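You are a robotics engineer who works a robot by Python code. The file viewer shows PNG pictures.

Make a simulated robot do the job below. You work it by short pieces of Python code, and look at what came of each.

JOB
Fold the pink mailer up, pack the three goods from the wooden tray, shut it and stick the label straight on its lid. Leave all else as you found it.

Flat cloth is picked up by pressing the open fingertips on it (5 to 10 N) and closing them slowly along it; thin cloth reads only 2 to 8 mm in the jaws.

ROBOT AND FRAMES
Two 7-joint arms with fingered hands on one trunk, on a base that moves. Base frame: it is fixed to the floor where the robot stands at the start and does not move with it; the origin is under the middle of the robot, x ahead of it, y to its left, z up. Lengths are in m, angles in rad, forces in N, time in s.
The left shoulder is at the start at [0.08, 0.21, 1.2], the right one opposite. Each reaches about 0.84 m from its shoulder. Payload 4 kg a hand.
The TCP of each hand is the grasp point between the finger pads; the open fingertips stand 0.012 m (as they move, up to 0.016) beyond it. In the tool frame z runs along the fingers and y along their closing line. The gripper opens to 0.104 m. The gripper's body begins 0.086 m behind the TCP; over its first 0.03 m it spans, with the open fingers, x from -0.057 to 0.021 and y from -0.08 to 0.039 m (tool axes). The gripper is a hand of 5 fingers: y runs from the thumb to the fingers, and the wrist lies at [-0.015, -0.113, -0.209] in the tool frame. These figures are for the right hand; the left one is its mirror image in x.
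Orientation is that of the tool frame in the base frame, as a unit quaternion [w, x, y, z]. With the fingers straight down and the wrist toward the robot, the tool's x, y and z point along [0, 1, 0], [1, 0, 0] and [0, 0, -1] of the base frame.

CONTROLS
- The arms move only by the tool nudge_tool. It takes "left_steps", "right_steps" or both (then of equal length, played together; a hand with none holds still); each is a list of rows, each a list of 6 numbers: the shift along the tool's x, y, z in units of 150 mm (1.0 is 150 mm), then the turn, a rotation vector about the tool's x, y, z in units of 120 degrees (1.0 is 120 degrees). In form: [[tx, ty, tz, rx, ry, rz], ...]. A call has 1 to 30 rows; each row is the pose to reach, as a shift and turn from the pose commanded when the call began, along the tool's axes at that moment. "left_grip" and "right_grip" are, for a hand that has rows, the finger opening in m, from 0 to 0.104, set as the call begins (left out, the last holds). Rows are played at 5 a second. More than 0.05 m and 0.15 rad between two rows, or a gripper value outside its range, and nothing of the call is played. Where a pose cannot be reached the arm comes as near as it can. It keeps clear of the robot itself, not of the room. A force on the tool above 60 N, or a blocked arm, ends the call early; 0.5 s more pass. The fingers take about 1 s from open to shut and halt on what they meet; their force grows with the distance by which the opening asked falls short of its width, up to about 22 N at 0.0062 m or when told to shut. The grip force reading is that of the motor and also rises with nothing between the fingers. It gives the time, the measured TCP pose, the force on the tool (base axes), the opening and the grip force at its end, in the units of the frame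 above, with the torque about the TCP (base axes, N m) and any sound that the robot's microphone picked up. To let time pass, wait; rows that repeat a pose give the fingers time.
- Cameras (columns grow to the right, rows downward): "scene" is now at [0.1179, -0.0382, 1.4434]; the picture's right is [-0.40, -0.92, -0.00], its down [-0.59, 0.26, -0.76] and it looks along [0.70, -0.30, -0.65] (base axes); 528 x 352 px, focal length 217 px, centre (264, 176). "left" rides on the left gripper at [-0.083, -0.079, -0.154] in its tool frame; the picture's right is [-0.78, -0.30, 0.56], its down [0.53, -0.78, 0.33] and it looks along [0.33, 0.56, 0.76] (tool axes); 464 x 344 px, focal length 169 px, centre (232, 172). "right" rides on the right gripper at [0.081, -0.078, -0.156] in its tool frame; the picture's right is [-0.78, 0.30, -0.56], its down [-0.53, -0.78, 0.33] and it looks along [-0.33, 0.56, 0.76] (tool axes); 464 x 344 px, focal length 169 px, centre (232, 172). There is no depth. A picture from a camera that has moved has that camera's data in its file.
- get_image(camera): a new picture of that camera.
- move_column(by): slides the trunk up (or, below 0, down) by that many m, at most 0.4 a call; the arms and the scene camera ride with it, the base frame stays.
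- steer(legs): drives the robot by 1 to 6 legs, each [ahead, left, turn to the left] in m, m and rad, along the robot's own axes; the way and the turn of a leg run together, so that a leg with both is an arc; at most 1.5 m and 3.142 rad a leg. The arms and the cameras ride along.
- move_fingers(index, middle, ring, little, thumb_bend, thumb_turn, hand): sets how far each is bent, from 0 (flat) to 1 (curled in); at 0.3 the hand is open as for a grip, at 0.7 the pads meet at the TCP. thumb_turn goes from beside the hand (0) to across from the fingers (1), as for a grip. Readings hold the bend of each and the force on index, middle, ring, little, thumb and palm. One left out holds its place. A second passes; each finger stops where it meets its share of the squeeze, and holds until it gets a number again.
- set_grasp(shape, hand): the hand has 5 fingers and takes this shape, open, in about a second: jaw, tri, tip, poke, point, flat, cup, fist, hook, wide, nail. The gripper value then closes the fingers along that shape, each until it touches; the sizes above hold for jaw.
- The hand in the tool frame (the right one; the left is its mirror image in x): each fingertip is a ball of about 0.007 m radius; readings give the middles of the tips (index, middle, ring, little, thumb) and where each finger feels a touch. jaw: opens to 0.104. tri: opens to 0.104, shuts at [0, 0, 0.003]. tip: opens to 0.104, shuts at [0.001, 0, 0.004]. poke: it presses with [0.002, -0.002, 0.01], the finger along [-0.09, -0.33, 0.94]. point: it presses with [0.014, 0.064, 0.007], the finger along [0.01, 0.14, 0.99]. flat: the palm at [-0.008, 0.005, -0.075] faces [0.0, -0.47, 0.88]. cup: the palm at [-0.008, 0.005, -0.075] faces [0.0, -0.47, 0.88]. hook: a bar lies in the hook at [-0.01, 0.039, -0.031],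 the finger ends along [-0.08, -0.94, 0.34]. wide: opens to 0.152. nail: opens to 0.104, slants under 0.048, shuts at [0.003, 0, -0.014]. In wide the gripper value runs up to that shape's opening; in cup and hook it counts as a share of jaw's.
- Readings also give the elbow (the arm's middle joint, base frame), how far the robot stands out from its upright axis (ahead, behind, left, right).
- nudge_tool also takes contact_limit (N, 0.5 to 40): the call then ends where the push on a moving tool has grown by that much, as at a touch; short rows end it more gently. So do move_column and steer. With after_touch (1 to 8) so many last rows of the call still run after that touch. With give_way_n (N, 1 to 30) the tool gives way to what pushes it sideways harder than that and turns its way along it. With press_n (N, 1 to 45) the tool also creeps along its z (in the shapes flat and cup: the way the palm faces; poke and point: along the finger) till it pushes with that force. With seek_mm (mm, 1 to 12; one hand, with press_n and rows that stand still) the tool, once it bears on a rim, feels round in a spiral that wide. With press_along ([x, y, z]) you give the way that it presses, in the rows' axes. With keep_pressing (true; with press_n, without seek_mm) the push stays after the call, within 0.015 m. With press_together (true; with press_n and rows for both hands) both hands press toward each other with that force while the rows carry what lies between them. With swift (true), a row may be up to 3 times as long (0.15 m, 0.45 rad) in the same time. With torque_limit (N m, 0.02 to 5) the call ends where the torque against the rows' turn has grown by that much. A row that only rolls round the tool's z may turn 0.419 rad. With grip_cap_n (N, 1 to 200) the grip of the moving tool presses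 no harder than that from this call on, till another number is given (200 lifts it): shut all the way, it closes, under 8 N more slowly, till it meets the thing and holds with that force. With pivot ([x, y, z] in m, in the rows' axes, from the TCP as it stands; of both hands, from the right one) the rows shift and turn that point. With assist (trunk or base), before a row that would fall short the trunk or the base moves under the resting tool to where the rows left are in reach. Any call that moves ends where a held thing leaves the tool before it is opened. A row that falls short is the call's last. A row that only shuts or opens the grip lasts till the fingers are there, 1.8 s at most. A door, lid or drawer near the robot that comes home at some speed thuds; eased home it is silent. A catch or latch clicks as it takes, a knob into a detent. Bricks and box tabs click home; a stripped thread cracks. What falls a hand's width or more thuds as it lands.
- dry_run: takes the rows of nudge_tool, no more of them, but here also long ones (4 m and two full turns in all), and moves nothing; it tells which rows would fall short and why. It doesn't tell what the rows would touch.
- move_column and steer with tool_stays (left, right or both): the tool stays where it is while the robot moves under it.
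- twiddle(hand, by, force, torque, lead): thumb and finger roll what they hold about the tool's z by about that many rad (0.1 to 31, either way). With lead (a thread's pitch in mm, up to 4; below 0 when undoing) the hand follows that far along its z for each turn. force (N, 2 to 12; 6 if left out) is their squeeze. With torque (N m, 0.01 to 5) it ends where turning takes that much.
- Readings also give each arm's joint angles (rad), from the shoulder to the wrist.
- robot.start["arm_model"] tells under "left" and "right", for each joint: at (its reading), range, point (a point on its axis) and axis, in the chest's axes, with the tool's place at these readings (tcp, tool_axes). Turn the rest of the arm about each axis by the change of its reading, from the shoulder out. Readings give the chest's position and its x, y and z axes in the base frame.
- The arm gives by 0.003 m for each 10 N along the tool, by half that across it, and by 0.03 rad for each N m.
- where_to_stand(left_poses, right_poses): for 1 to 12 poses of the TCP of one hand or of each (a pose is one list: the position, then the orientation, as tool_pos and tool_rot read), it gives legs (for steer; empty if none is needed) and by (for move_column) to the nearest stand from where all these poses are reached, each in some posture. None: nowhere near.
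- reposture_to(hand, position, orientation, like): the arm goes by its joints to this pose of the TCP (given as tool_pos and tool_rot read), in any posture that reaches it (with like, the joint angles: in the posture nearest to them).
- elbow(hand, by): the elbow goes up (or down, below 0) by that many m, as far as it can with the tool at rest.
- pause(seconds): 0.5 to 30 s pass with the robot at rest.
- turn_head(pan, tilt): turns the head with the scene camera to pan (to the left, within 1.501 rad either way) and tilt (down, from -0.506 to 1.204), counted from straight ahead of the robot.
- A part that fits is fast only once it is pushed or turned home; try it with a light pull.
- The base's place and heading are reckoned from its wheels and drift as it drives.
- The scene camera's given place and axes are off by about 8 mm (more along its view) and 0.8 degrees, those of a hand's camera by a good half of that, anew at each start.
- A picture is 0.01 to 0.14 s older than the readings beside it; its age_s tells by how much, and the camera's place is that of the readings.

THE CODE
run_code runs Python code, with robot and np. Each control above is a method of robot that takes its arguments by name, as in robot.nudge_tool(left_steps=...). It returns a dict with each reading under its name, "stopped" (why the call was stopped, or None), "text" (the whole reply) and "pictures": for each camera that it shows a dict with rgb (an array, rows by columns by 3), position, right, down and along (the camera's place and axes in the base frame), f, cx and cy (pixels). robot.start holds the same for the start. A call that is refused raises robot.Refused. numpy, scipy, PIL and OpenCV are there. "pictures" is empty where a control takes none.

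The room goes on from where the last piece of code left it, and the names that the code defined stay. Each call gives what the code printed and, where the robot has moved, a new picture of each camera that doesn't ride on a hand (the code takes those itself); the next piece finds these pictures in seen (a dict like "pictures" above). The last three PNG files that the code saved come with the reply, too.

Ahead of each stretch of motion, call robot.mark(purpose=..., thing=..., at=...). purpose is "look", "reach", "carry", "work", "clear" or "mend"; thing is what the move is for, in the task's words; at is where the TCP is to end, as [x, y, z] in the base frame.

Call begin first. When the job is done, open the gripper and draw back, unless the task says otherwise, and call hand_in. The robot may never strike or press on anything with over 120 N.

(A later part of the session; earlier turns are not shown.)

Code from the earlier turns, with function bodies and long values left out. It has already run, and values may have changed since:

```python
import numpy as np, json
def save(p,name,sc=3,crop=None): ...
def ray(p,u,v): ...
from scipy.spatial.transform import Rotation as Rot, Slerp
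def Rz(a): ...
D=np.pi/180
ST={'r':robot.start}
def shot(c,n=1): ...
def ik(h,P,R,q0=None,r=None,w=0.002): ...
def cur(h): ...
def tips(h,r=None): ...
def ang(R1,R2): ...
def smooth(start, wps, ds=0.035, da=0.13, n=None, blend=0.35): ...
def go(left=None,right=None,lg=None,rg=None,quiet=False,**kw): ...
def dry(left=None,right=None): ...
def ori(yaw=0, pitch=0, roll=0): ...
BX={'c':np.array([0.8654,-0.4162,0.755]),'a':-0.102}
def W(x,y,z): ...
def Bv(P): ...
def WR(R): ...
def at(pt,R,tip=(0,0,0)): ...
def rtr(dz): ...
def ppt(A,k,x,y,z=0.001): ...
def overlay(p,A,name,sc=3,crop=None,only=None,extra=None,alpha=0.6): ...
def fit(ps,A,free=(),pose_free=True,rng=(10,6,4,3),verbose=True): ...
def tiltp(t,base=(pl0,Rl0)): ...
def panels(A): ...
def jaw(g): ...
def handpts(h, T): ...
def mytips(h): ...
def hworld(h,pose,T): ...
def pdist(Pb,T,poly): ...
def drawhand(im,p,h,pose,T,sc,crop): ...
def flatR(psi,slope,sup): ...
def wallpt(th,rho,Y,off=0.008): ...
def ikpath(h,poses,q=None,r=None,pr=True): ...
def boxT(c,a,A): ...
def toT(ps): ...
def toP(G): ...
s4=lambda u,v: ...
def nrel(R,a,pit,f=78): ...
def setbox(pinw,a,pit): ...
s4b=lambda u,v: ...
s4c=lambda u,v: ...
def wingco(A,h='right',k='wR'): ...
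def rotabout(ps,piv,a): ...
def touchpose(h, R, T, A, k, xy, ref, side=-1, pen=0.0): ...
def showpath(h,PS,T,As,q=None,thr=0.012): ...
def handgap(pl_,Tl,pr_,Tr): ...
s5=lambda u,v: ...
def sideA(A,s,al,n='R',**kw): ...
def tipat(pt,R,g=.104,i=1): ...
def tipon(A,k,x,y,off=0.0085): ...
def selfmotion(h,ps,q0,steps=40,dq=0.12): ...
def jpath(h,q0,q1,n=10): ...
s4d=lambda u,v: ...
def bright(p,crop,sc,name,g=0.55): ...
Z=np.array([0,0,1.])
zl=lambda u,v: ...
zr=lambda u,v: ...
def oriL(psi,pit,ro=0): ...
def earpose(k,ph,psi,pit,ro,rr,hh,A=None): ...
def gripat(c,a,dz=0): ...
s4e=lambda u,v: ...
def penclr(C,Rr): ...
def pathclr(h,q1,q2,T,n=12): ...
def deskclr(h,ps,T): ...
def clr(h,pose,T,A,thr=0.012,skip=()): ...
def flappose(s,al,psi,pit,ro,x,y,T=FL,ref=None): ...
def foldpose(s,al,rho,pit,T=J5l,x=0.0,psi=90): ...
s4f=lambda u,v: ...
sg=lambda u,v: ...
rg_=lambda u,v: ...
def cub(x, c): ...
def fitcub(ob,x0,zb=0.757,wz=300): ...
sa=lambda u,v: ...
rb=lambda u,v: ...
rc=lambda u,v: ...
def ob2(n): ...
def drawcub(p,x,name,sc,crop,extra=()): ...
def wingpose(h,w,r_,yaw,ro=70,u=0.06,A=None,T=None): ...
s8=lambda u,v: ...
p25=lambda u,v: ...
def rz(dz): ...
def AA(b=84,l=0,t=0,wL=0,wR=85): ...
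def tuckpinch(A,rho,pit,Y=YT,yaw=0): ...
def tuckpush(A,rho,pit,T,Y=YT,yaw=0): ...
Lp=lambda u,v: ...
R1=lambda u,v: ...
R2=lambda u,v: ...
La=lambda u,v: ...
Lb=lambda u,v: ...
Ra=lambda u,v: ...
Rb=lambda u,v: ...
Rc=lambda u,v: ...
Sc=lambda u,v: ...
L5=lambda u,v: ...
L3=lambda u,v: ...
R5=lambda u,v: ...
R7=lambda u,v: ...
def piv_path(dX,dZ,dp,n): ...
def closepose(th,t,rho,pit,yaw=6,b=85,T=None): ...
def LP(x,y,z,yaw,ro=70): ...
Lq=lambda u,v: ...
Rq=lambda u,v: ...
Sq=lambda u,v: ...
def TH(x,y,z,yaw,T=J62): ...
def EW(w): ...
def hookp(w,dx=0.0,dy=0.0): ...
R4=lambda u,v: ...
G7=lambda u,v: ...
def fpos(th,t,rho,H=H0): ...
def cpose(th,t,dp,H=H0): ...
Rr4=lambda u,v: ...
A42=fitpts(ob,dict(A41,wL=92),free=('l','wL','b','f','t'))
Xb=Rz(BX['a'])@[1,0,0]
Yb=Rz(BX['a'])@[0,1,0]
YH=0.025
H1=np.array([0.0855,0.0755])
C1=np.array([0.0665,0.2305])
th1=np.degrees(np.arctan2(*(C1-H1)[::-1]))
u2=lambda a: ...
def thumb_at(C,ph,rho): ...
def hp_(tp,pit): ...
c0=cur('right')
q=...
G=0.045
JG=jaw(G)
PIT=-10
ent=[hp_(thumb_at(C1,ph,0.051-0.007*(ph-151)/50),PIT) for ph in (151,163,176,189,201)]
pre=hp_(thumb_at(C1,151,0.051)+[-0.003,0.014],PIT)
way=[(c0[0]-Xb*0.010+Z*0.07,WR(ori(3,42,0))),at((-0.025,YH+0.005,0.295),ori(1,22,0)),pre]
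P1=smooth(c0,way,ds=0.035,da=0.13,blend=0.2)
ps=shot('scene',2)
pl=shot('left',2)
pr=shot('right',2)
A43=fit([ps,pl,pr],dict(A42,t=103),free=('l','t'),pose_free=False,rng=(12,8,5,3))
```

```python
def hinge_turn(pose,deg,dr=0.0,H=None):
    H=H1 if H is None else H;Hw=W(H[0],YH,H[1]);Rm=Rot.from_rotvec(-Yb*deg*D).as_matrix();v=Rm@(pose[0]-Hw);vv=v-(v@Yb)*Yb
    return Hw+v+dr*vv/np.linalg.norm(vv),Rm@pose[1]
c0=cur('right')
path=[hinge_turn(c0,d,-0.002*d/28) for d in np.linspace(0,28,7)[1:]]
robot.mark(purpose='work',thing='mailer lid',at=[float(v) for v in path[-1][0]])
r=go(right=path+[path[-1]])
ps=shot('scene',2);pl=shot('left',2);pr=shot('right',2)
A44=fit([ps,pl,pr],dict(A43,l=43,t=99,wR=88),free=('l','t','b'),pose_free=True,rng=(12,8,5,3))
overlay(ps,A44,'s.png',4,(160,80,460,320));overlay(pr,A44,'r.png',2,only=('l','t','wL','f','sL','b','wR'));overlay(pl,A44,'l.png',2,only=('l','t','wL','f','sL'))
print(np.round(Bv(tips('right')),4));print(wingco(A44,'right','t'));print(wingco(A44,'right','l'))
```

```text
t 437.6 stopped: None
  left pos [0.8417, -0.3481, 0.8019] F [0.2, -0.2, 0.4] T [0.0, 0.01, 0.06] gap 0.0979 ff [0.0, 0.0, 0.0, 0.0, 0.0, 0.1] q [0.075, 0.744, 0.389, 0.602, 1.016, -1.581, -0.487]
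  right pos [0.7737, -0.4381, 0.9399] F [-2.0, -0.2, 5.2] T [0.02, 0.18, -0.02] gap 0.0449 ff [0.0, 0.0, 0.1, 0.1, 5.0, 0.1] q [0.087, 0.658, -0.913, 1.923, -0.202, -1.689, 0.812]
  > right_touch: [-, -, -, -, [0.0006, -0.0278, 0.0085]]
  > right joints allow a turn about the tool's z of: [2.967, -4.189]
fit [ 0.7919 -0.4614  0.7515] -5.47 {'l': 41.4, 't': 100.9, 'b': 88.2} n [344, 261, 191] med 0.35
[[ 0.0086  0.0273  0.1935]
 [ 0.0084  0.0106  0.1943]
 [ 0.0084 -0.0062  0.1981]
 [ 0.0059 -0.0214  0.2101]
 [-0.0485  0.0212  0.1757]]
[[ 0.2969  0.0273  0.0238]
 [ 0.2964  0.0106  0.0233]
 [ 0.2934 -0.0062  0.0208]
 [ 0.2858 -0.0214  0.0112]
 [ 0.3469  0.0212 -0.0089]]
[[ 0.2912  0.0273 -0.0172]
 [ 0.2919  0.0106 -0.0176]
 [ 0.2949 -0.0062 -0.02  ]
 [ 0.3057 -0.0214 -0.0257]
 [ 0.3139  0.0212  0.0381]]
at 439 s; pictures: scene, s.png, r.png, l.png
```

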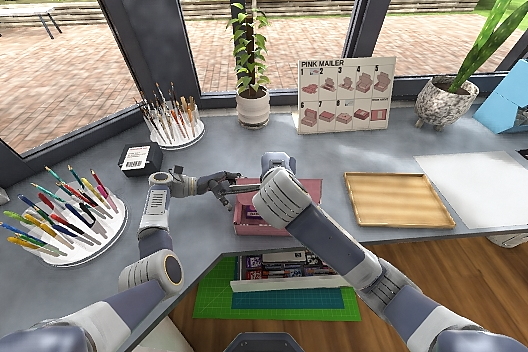

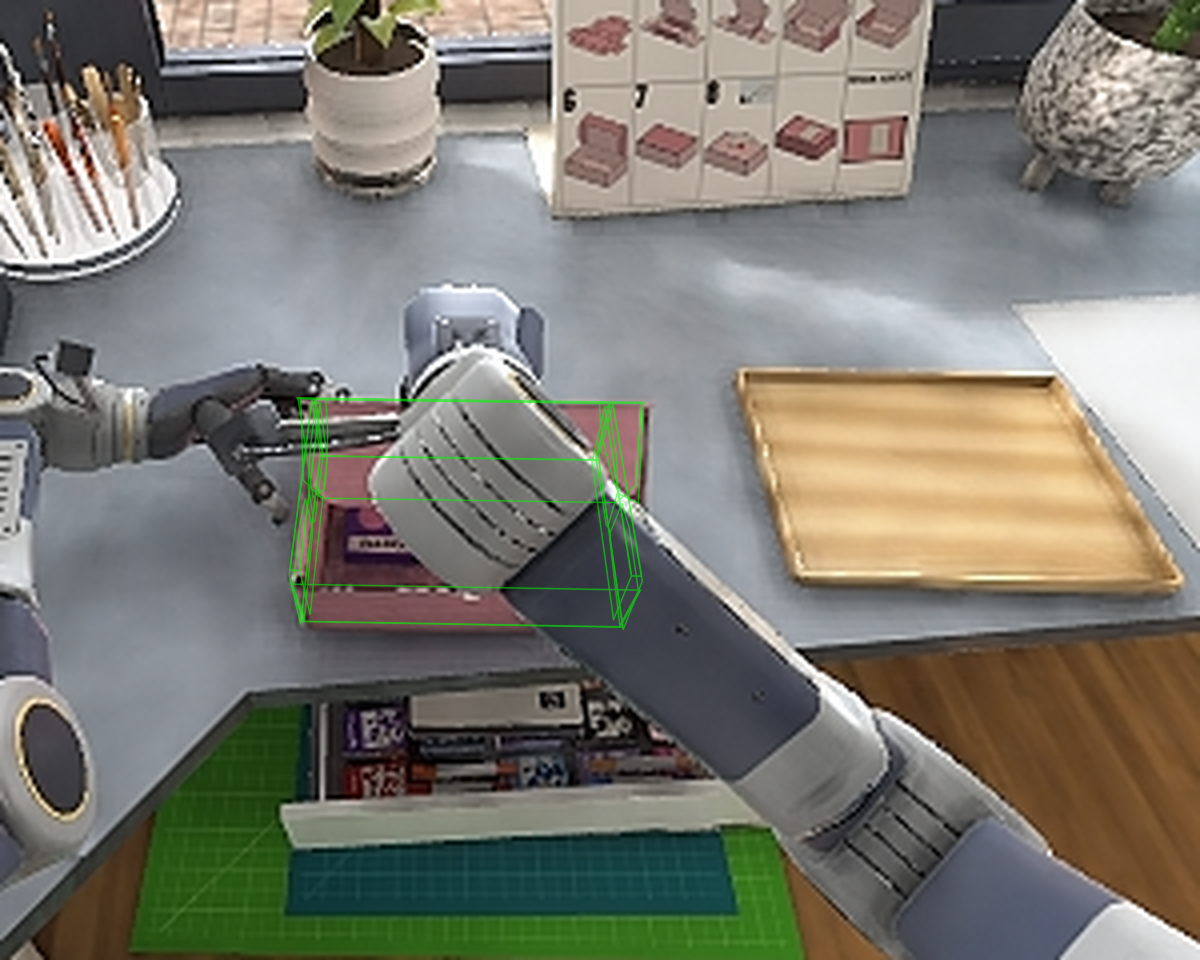

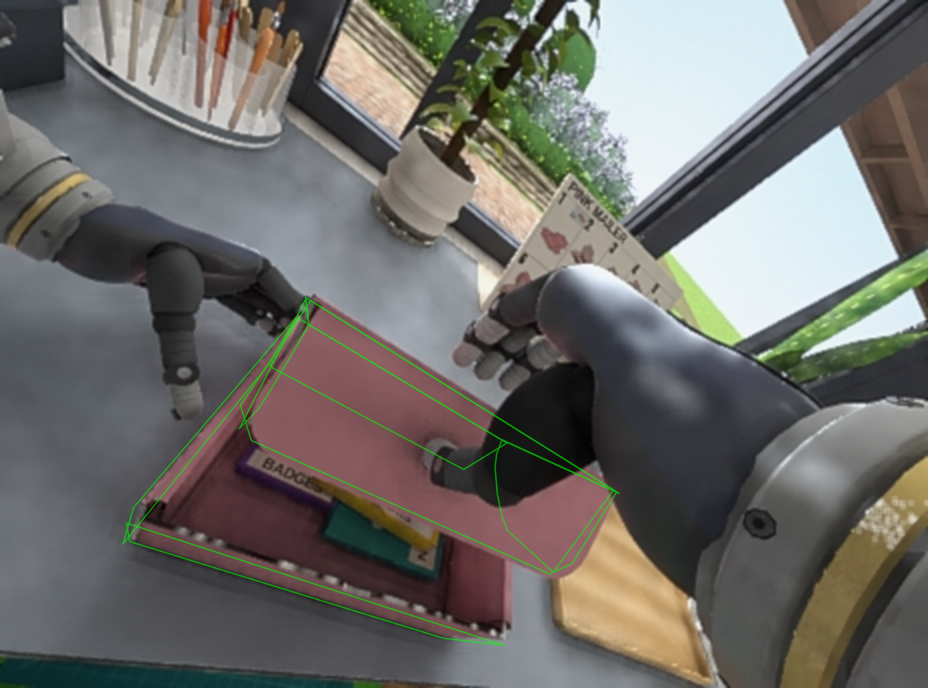

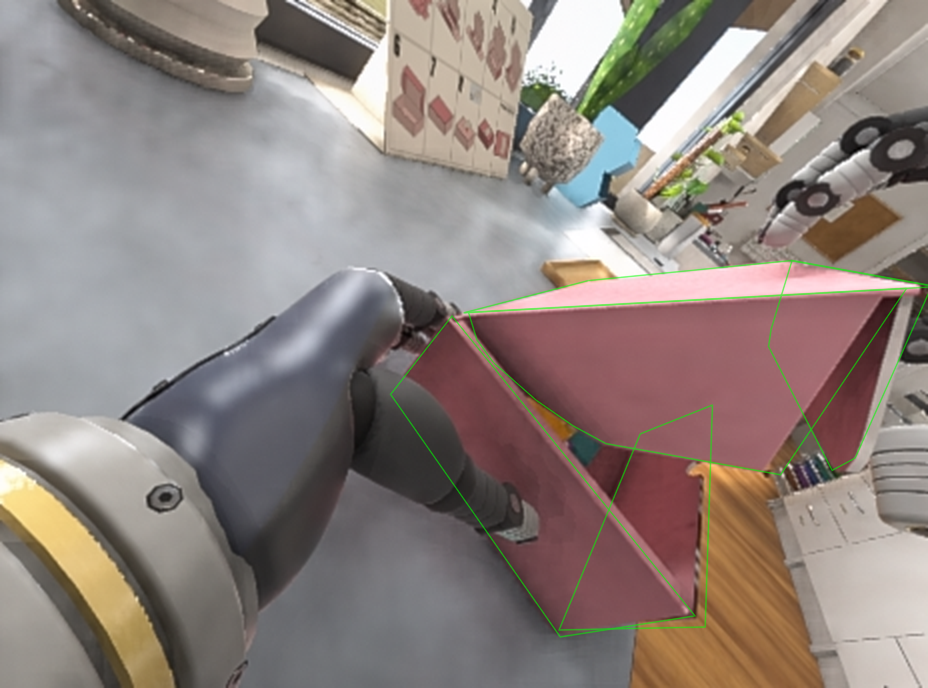

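```python
A44=fit([ps,pl,pr],dict(A44,f=89),free=('l','t','b','f'),pose_free=True,rng=(6,4,3))
Xb=Rz(BX['a'])@[1,0,0];Yb=Rz(BX['a'])@[0,1,0]
hh=ppt(A44,'l',0.155,0,0.001);H1=np.array([hh[0],0.076]);print(H1)
c0=cur('right')
path=[hinge_turn(c0,d,-0.0045*min(1,d/12)) for d in np.linspace(0,18,5)[1:]]
robot.mark(purpose='work',thing='mailer lid',at=[float(v) for v in path[-1][0]])
r=go(right=path+[path[-1]])
ps=shot('scene',2);pl=shot('left',2);pr=shot('right',2)
A45=fit([ps,pl,pr],dict(A44,l=148-A44['b'],t=106),free=('l','t','b','f'),pose_free=True,rng=(10,6,4,3))
save(ps,'s.png',4,(160,80,460,320));overlay(pr,A45,'r.png',2,only=('l','t','f'));overlay(pl,A45,'l.png',4,(200,130,464,344),only=('l','t','f'),alpha=0.35)
print(np.round(Bv(tips('right')),4));print(wingco(A45,'right','t'));print(wingco(A45,'right','l'))
print('tip',np.round(ppt(A45,'t',0.378,0,0.001),4),'wall top',np.round(ppt(A45,'f',-0.155,0,0.001),4),'hinge',np.round(ppt(A45,'l',0.155,0,0.001),4))
```

```text
fit [ 0.7918 -0.4614  0.7515] -5.57 {'l': 41.5, 't': 100.8, 'b': 88.1, 'f': 88.3} n [345, 273, 193] med 0.32
[0.0815 0.076 ]
t 440.5 stopped: None
  left pos [0.8423, -0.3482, 0.802] F [1.2, 0.0, -0.5] T [-0.02, 0.03, 0.03] gap 0.0967 ff [1.5, 0.0, 0.0, 0.0, 0.0, 0.0] q [0.075, 0.744, 0.389, 0.6, 1.016, -1.58, -0.487]
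  right pos [0.7467, -0.4356, 0.8997] F [-2.6, -1.2, 2.8] T [-0.02, 0.08, 0.04] gap 0.0456 ff [0.0, 0.1, 0.0, 0.1, 2.9, 0.1] q [0.358, 0.169, -1.253, 1.979, -0.838, -1.225, 0.925]
  > left_touch: [[-0.0064, 0.0537, 0.0049], -, -, -, -]
  > right_touch: [-, -, -, -, [-0.0011, -0.0287, 0.0086]]
  > right joints allow a turn about the tool's z of: [3.142, -5.236]
fit [ 0.7947 -0.4623  0.7515] -4.78 {'l': 63.6, 't': 97.8, 'b': 84.8, 'f': 90.1} n [393, 251, 185] med 0.54
[[-0.0239  0.028   0.1618]
 [-0.0245  0.0113  0.1625]
 [-0.026  -0.0054  0.1661]
 [-0.0322 -0.0206  0.1767]
 [-0.0738  0.0213  0.1276]]
[[ 0.2986  0.028   0.0207]
 [ 0.2982  0.0113  0.0199]
 [ 0.2955 -0.0054  0.0171]
 [ 0.2883 -0.0206  0.0071]
 [ 0.35    0.0213 -0.0111]]
[[ 0.2931  0.028  -0.014 ]
 [ 0.294   0.0113 -0.0142]
 [ 0.2972 -0.0054 -0.0165]
 [ 0.308  -0.0206 -0.0223]
 [ 0.3176  0.0213  0.0413]]
tip [-0.074   0.      0.0971] wall top [-0.0789  0.      0.077 ] hinge [0.0859 0.     0.0767]
at 442 s; pictures: scene, s.png, r.png, l.png
```

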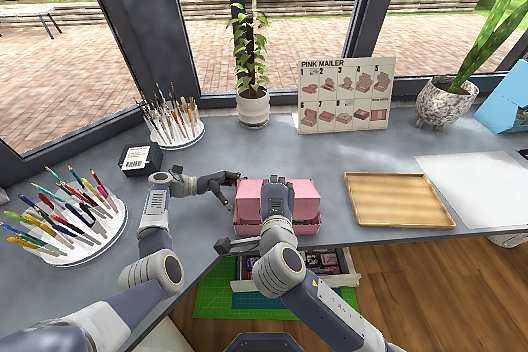

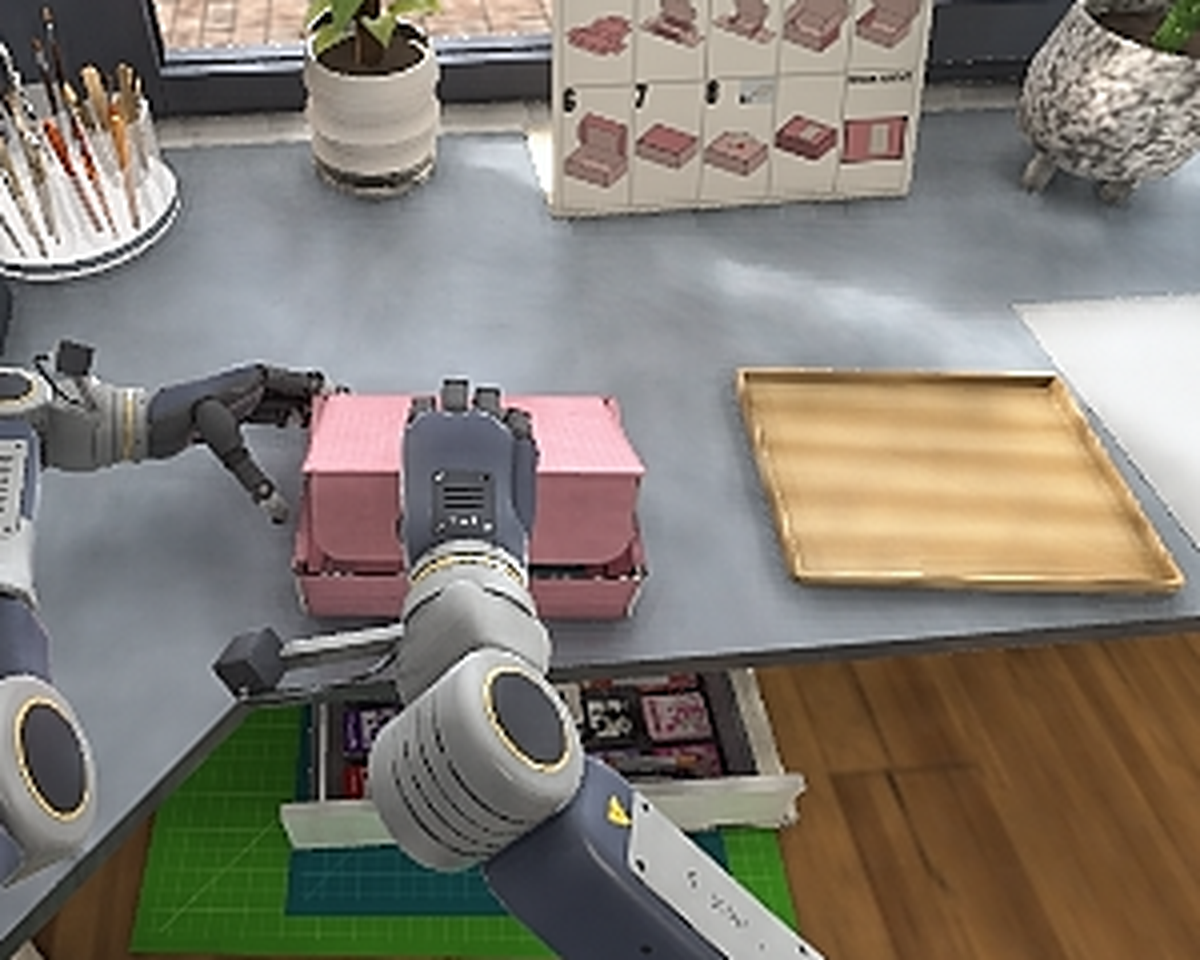

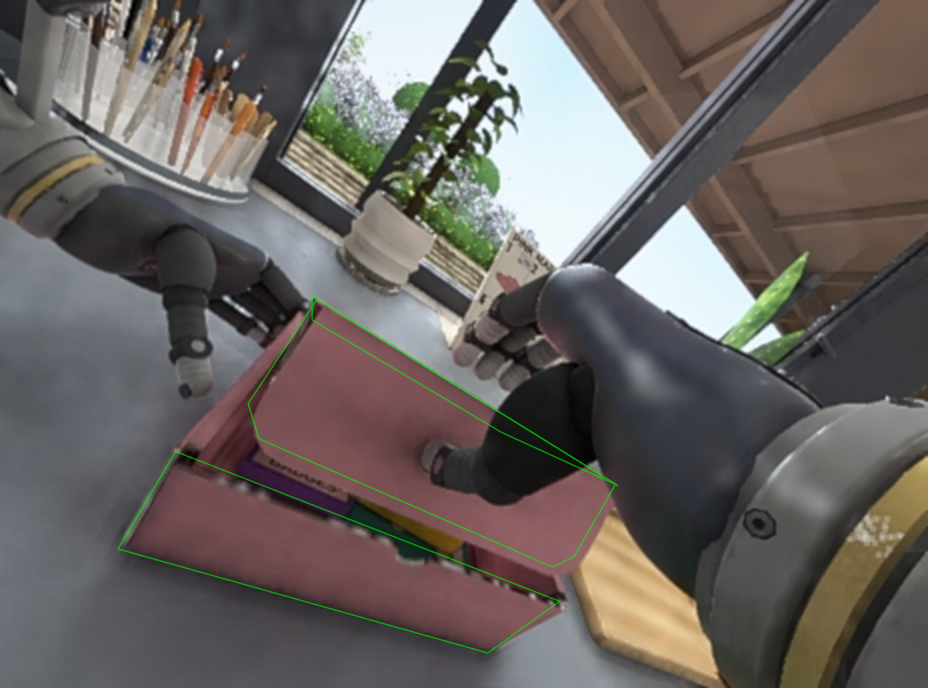

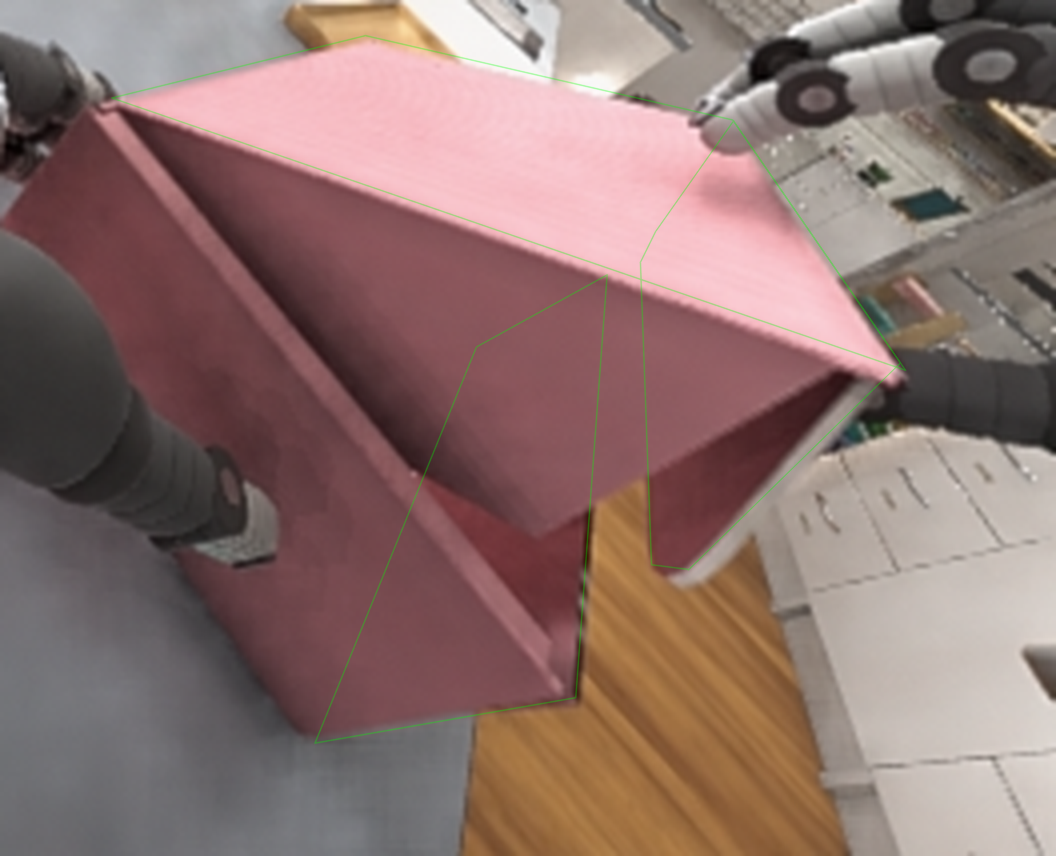

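```python
bright(pr,(80,190,300,330),5,'r.png',1.0)
def lineXZ(obs):
    A_=[];b_=[]
    for p,u,v in obs:
        o,d=ray(p,u,v);o=Bv(o);d=d@Rz(BX['a']);n=np.array([-d[2],d[0]]);n/=np.linalg.norm(n);A_.append(n);b_.append(n@o[[0,2]])
    x=np.linalg.lstsq(np.array(A_),np.array(b_),rcond=None)[0];return np.round(x,4),np.round(np.array(A_)@x-b_,4)
L4=lambda u,v:(200+u/4,130+v/4)
print('tuck edge',lineXZ([(pl,*L4(648,480)),(pl,*L4(654,565)),(pr,290/2,463/2),(pr,530/2,564/2),(ps,*Sc(370,563)),(ps,*Sc(570,565))]))
print('wall top',lineXZ([(pl,*L4(588,520)),(pl,*L4(580,690)),(pr,230/2,481/2),(pr,500/2,585/2),(ps,*Sc(370,574)),(ps,*Sc(570,577))]))
print('crease',lineXZ([(pl,*L4(745,140)),(pl,*L4(895,365)),(pr,340/2,318/2),(pr,440/2,378/2),(ps,*Sc(350,471)),(ps,*Sc(600,473))]))
print('hinge',lineXZ([(pl,*L4(150,98)),(pl,*L4(350,45)),(ps,*Sc(370,396)),(ps,*Sc(570,397))]))
print(np.round(Bv(tips('right')),4))
```

```text
tuck edge (array([-0.0792,  0.094 ]), array([-0.0008, -0.0002, -0.0019, -0.0025,  0.0019,  0.0025]))
wall top (array([-0.081 ,  0.0753]), array([-0.0003,  0.0005,  0.0002,  0.0007, -0.0011,  0.0002]))
crease (array([-0.0491,  0.1575]), array([ 0.0001, -0.0003,  0.0001, -0.0005, -0.0002,  0.0004]))
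hinge (array([0.0802, 0.0812]), array([-0.    ,  0.    , -0.0001,  0.0001]))
[[-0.0239  0.028   0.1618]
 [-0.0245  0.0113  0.1625]
 [-0.026  -0.0054  0.1661]
 [-0.0322 -0.0206  0.1767]
 [-0.0738  0.0213  0.1276]]
at 442 s; pictures: r.png
```

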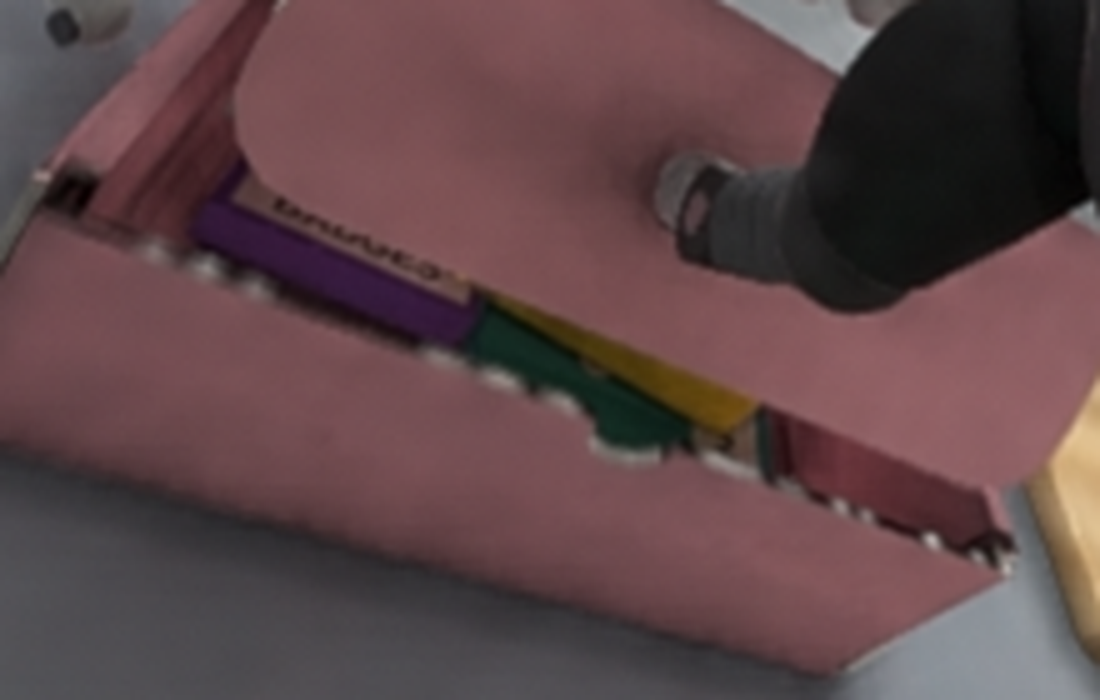

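```python
Xb=Rz(BX['a'])@[1,0,0];Yb=Rz(BX['a'])@[0,1,0];H1=np.array([0.085,0.076])
c0=cur('right')
path=[hinge_turn(c0,1,-0.003),hinge_turn(c0,2.5,-0.006),hinge_turn(c0,3.5,-0.0065)]
robot.mark(purpose='work',thing='tuck flap of the mailer lid',at=[float(v) for v in path[-1][0]])
r=go(right=path+[path[-1]])
ps=shot('scene',2);pl=shot('left',2);pr=shot('right',2)
save(ps,'s.png',4,(160,80,460,320));bright(pr,(80,190,300,330),5,'r.png',1.0);bright(pl,(200,130,464,344),4,'l.png',1.0)
print(np.round(Bv(tips('right')),4))
```

```text
t 443.6 stopped: None
  left pos [0.8419, -0.348, 0.8019] F [1.2, 0.6, -0.1] T [0.01, 0.05, 0.02] gap 0.0993 ff [1.3, 0.2, 0.0, 0.0, 0.0, 0.1] q [0.075, 0.744, 0.389, 0.6, 1.016, -1.58, -0.487]
  right pos [0.7486, -0.4339, 0.8896] F [-3.6, -0.9, 3.1] T [0.0, 0.12, 0.0] gap 0.0447 ff [0.0, 0.1, 0.1, 0.0, 3.5, 0.1] q [0.443, 0.03, -1.272, 1.944, -0.981, -1.049, 0.944]
  > left_touch: [[-0.0077, 0.0479, -0.0111], -, -, -, -]
  > right_touch: [-, -, -, -, [0.0004, -0.0259, 0.0086]]
  > right joints allow a turn about the tool's z of: [3.316, -5.411]
[[-0.0231  0.03    0.1533]
 [-0.0236  0.0133  0.154 ]
 [-0.0253 -0.0034  0.1575]
 [-0.0321 -0.0186  0.1677]
 [-0.0699  0.0261  0.1168]]
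at 444 s; pictures: scene, s.png, r.png, l.png
```

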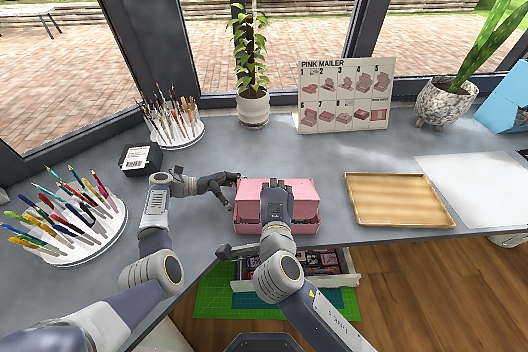

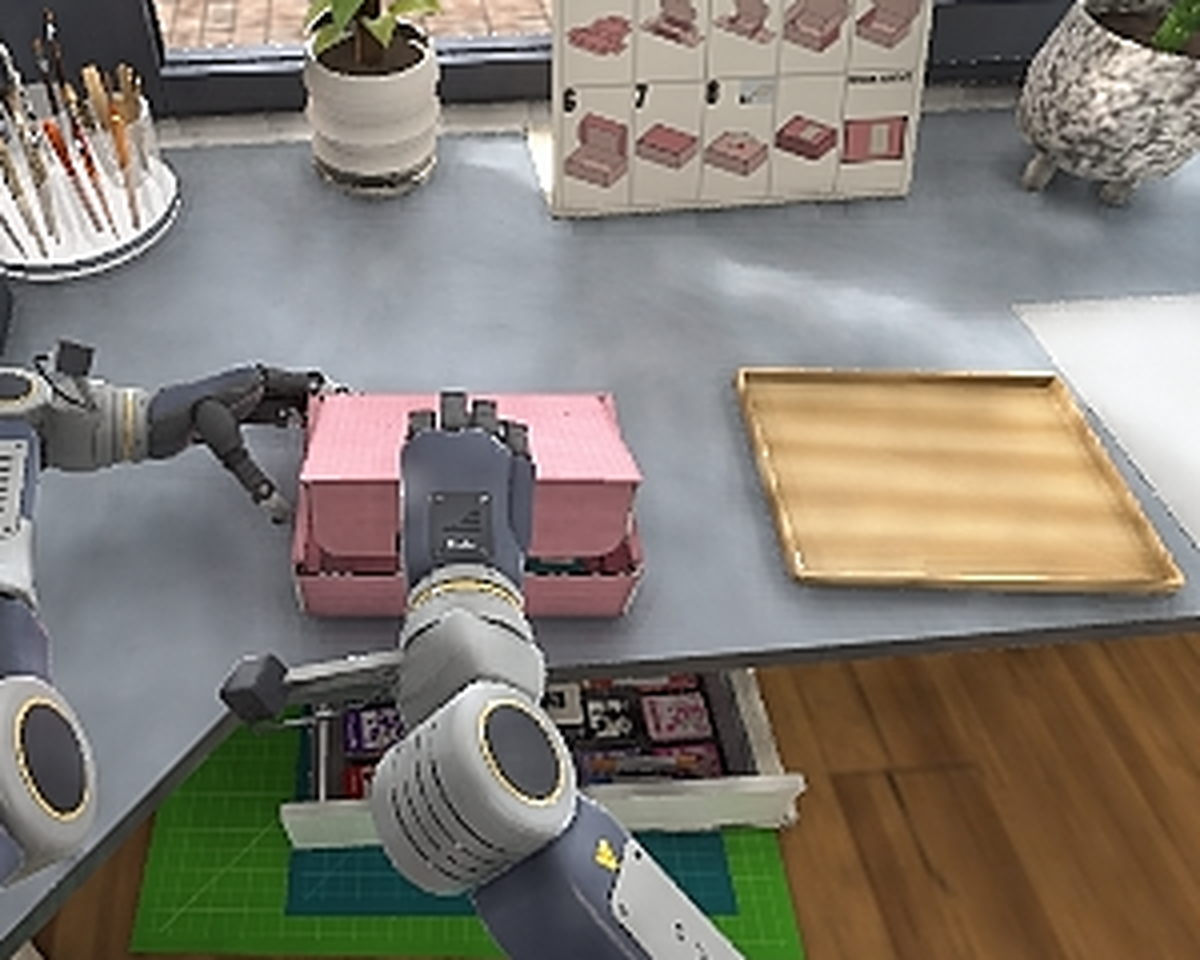

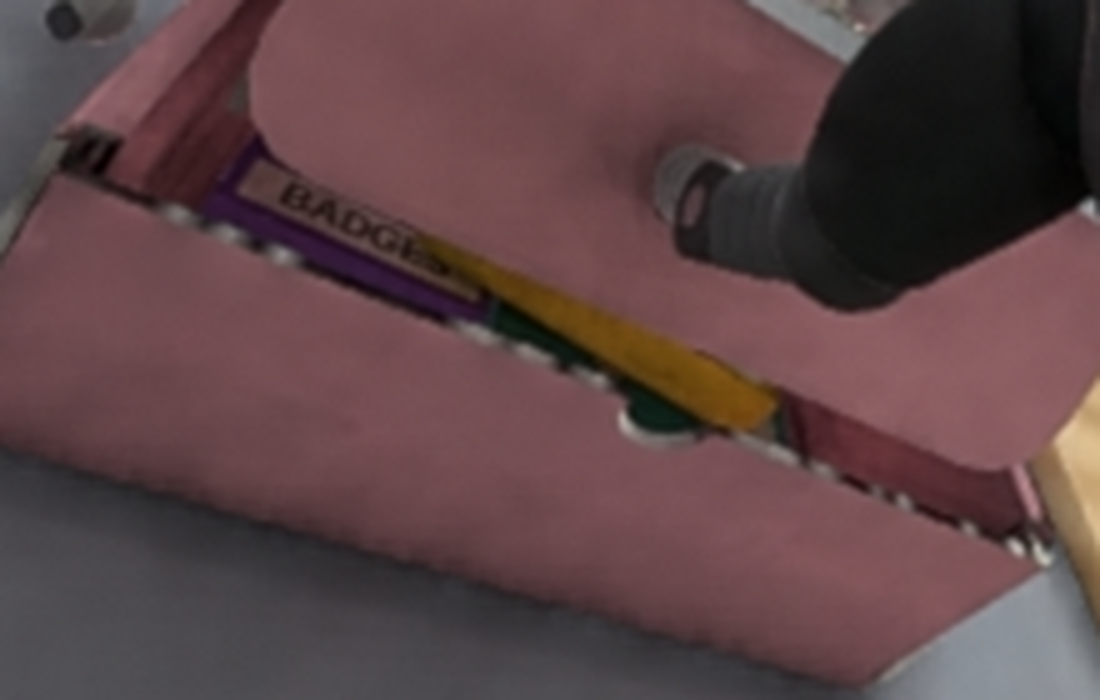

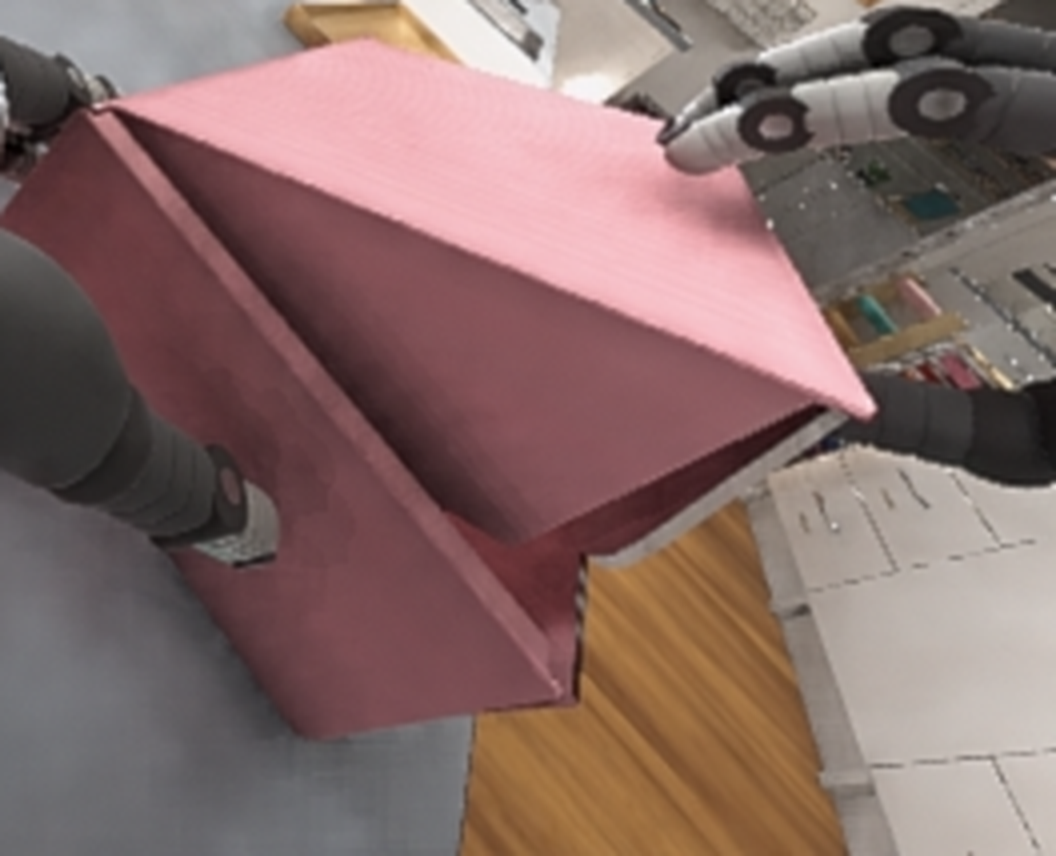

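```python
TR=mytips('right');tipc=(TR[0]+TR[1])/2;c0=cur('right')
Yf=Bv(c0[0]+c0[1]@tipc)[1];print(Yf,np.degrees(np.arcsin(c0[1][2,1])))
def FP(x,z,p): return at((x,Yf,z),ori(0,p,0),tipc)
path=[hinge_turn(c0,4.5,0.0005),hinge_turn(c0,9,0.002),FP(-0.033,0.1295,39),FP(-0.034,0.1255,31),FP(-0.037,0.120,23),FP(-0.041,0.111,16),FP(-0.044,0.101,12),FP(-0.046,0.093,10)]
for w,th,t in zip(path,(156,160,161,162,164,168,172,176),(108,106,103,100,98,96,93,91)):
    print(np.round(Bv(w[0]+w[1]@TR[4]),3),clr('right',w,TR,dict(A45,l=th-A45['b'],t=t,f=88),0.015),round(ang(w[1],path[max(0,path.index(w)-1) if False else 0][1])/D,1))
dry(None,path)
```

```text
0.021680221278490674 39.05703603838758
[-0.073  0.026  0.105] {'l': ('i8', 7), 't': ('t8', 5)} 0.0
[-0.076  0.026  0.093] {'f': ('t8', 8), 'l': ('i8', 6), 't': ('t8', 5)} 4.5
[-0.08   0.026  0.093] {'f': ('t8', 8), 'l': ('i8', 3), 't': ('t8', 6)} 4.6
[-0.085  0.026  0.096] {'f': ('t8', 11), 'l': ('i8', 1), 't': ('t8', 11)} 12.6
[-0.092  0.026  0.097] {'f': ('t8', 15), 'l': ('i8', -1)} 20.6
[-0.098  0.026  0.095] {'l': ('i8', -1)} 27.6
[-0.102  0.026  0.089] {'l': ('i8', -2)} 31.6
[-0.105  0.026  0.083] {'l': ('i8', -1)} 33.6
DRY every row is in reach
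right fingertips at the last pose, as now bent (base frame): [[0.753, -0.429, 0.843], [0.752, -0.446, 0.843], [0.751, -0.463, 0.847], [0.749, -0.478, 0.86], [0.695, -0.429, 0.833]]
at 444 s; pictures: scene
```

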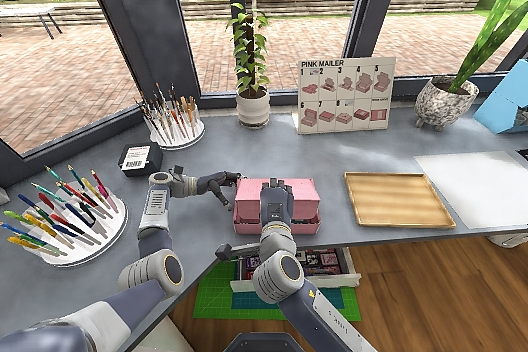

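```python
path[2]=FP(-0.033,0.1300,40.5);path[3]=FP(-0.034,0.1258,32.5);path[4]=FP(-0.037,0.120,24.5);path[5]=FP(-0.041,0.111,17)
robot.mark(purpose='work',thing='mailer lid',at=[float(v) for v in path[5][0]])
r=go(right=path[:6])
ps=shot('scene',2);pl=shot('left',2);pr=shot('right',2)
save(ps,'s.png',4,(160,80,460,320));save(pr,'r.png',2);bright(pl,(200,130,464,344),4,'l.png',1.0)
print(np.round(Bv(tips('right')),4))
```

```text
t 445.6 stopped: None
  left pos [0.8418, -0.3485, 0.8015] F [-0.2, -0.8, -0.4] T [0.0, 0.02, 0.01] gap 0.0966 ff [0.0, 0.1, 0.0, 0.0, 0.0, 0.1] q [0.073, 0.742, 0.389, 0.602, 1.018, -1.581, -0.489]
  right pos [0.7301, -0.4335, 0.8573] F [1.2, -1.1, 3.1] T [-0.07, -0.08, 0.01] gap 0.0458 ff [0.2, 2.6, 0.0, 0.0, 0.0, 0.1] q [0.332, 0.363, -1.248, 1.958, -0.424, -1.499, 0.916]
  > right_touch: [-, [-0.0134, 0.031, 0.0119], -, -, -]
  > right joints allow a turn about the tool's z of: [0.873, -4.538]
[[-0.037   0.0291  0.1113]
 [-0.0349  0.0126  0.1114]
 [-0.0382 -0.0046  0.1152]
 [-0.0407 -0.0199  0.127 ]
 [-0.0949  0.024   0.0942]]
at 447 s; pictures: scene, s.png, r.png, l.png
```

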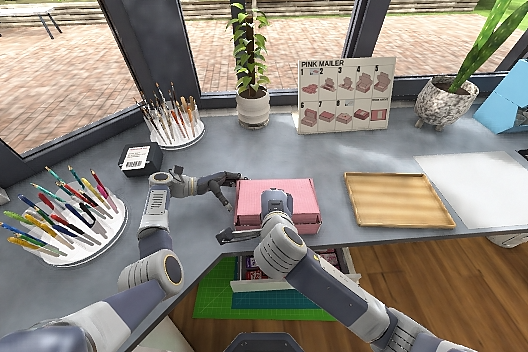

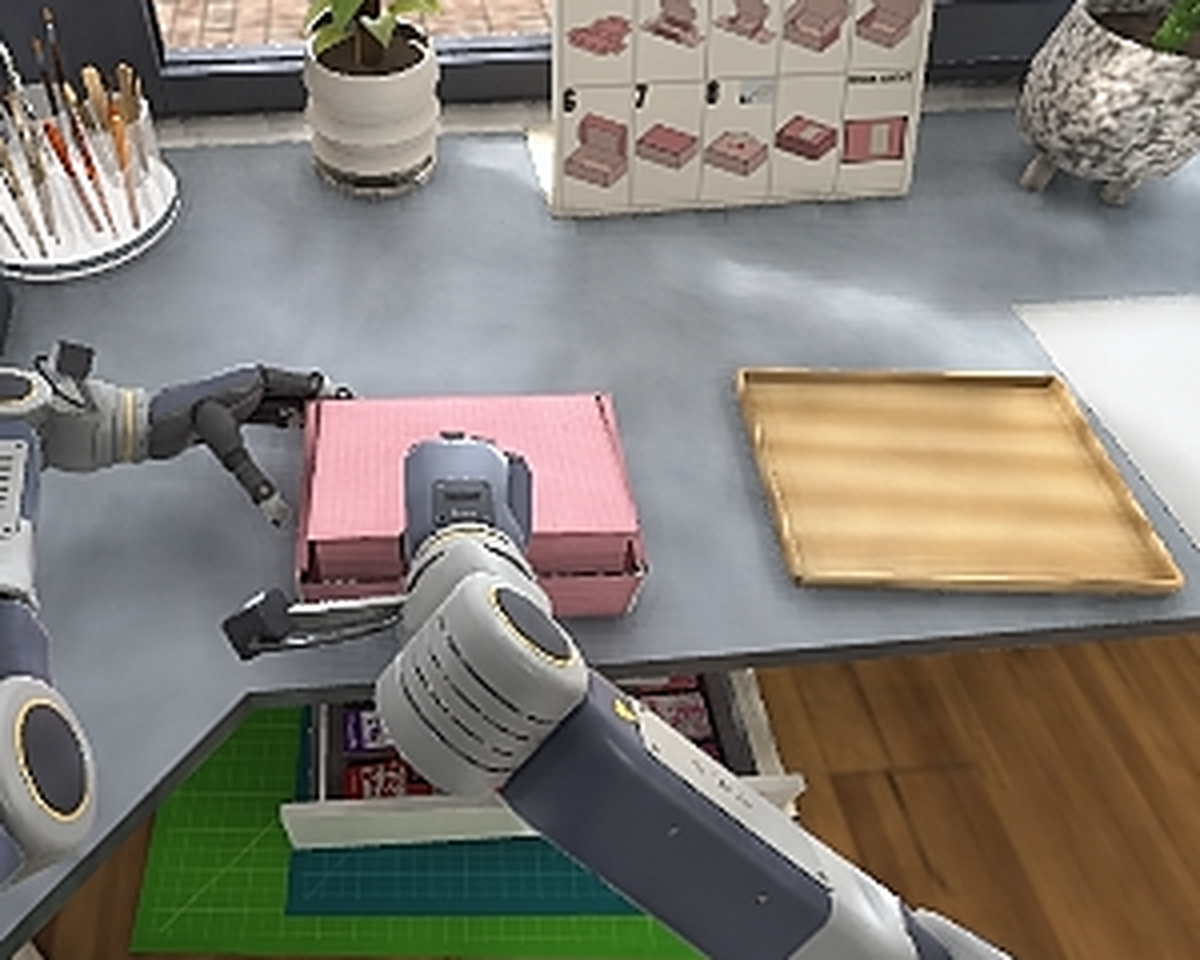

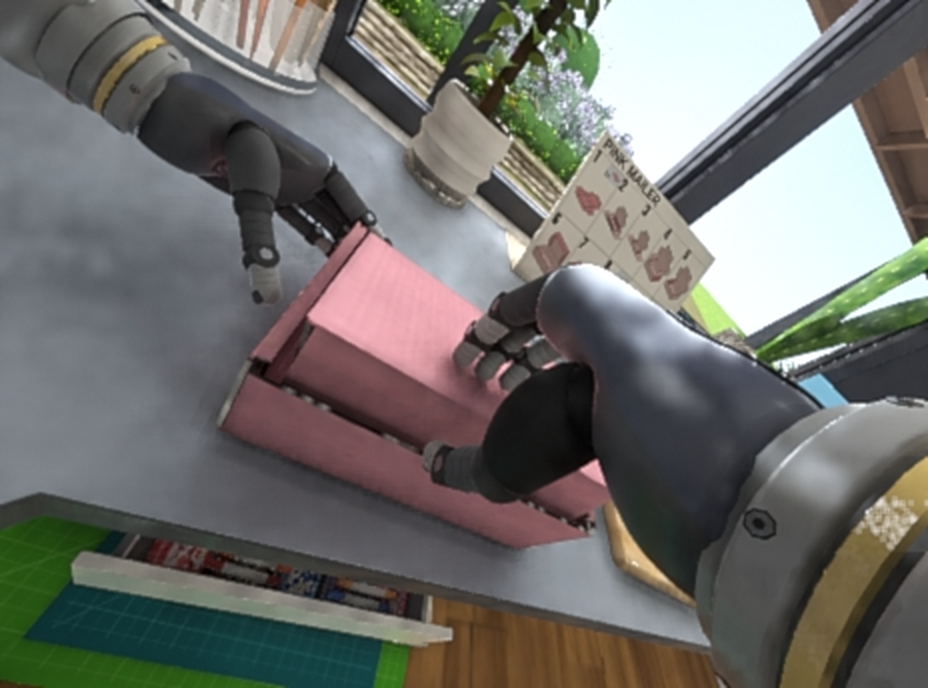

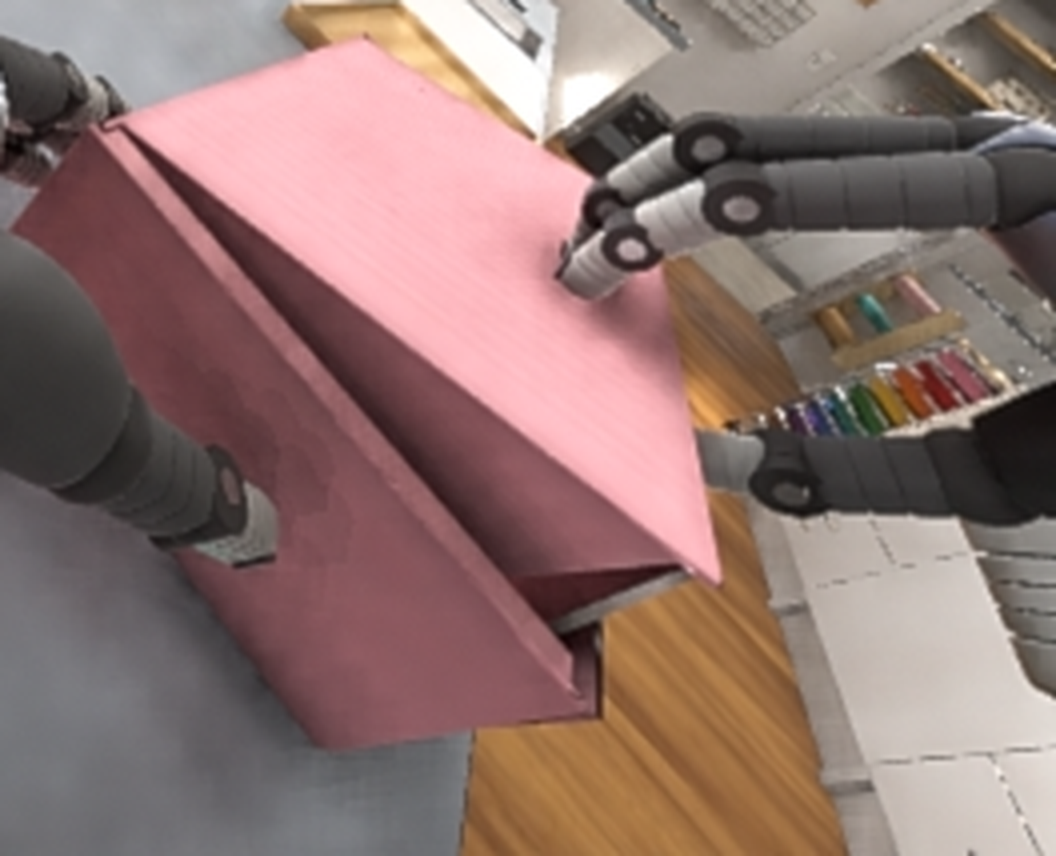

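```python
c0=cur('right')
path=[(c0[0]-Xb*0.0045*min(1,s*1.3)-Z*0.034*s,c0[1]) for s in np.linspace(0,1,8)[1:]]
robot.mark(purpose='work',thing='mailer lid',at=[float(v) for v in path[-1][0]])
r=go(right=path,contact_limit=7)
print([l for l in r['text'].split('\n') if 'sound' in l or 'heard' in l])
ps=shot('scene',2);pl=shot('left',2);pr=shot('right',2)
save(ps,'s.png',4,(160,80,460,320));save(pr,'r.png',2);bright(pl,(200,130,464,344),4,'l.png',1.0)
print(np.round(Bv(tips('right')),4))
```

```text
t 449.7 stopped: stopped in row 7 (right hand): the force on the tool changed by as much as was asked; the commanded pose now lies on the row's line, as far along as the tool got
  left pos [0.8417, -0.3482, 0.802] F [0.6, -0.2, -0.6] T [0.01, -0.03, 0.01] gap 0.0966 ff [0.1, 0.0, 0.0, 0.0, 0.0, 0.1] q [0.075, 0.744, 0.389, 0.602, 1.016, -1.581, -0.487]
  right pos [0.7246, -0.4332, 0.8273] F [-1.0, -1.0, 4.2] T [-0.05, -0.11, -0.02] gap 0.0441 ff [0.0, 4.0, 0.0, 0.0, 0.0, 0.0] q [0.45, 0.251, -1.346, 1.918, -0.515, -1.382, 0.918]
  > right_touch: [-, [-0.0096, 0.0269, 0.0113], -, -, -]
  > right joints allow a turn about the tool's z of: [0.873, -4.538]
  > stopped in row 7 (right hand): the force on the tool changed by as much as was asked; the commanded pose now lies on the row's line, as far along as the tool got
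[]
[[-0.0429  0.0288  0.0808]
 [-0.0442  0.0118  0.0804]
 [-0.0437 -0.0047  0.0854]
 [-0.0463 -0.02    0.0973]
 [-0.1008  0.0238  0.0632]]
at 451 s; pictures: scene, s.png, r.png, l.png
```

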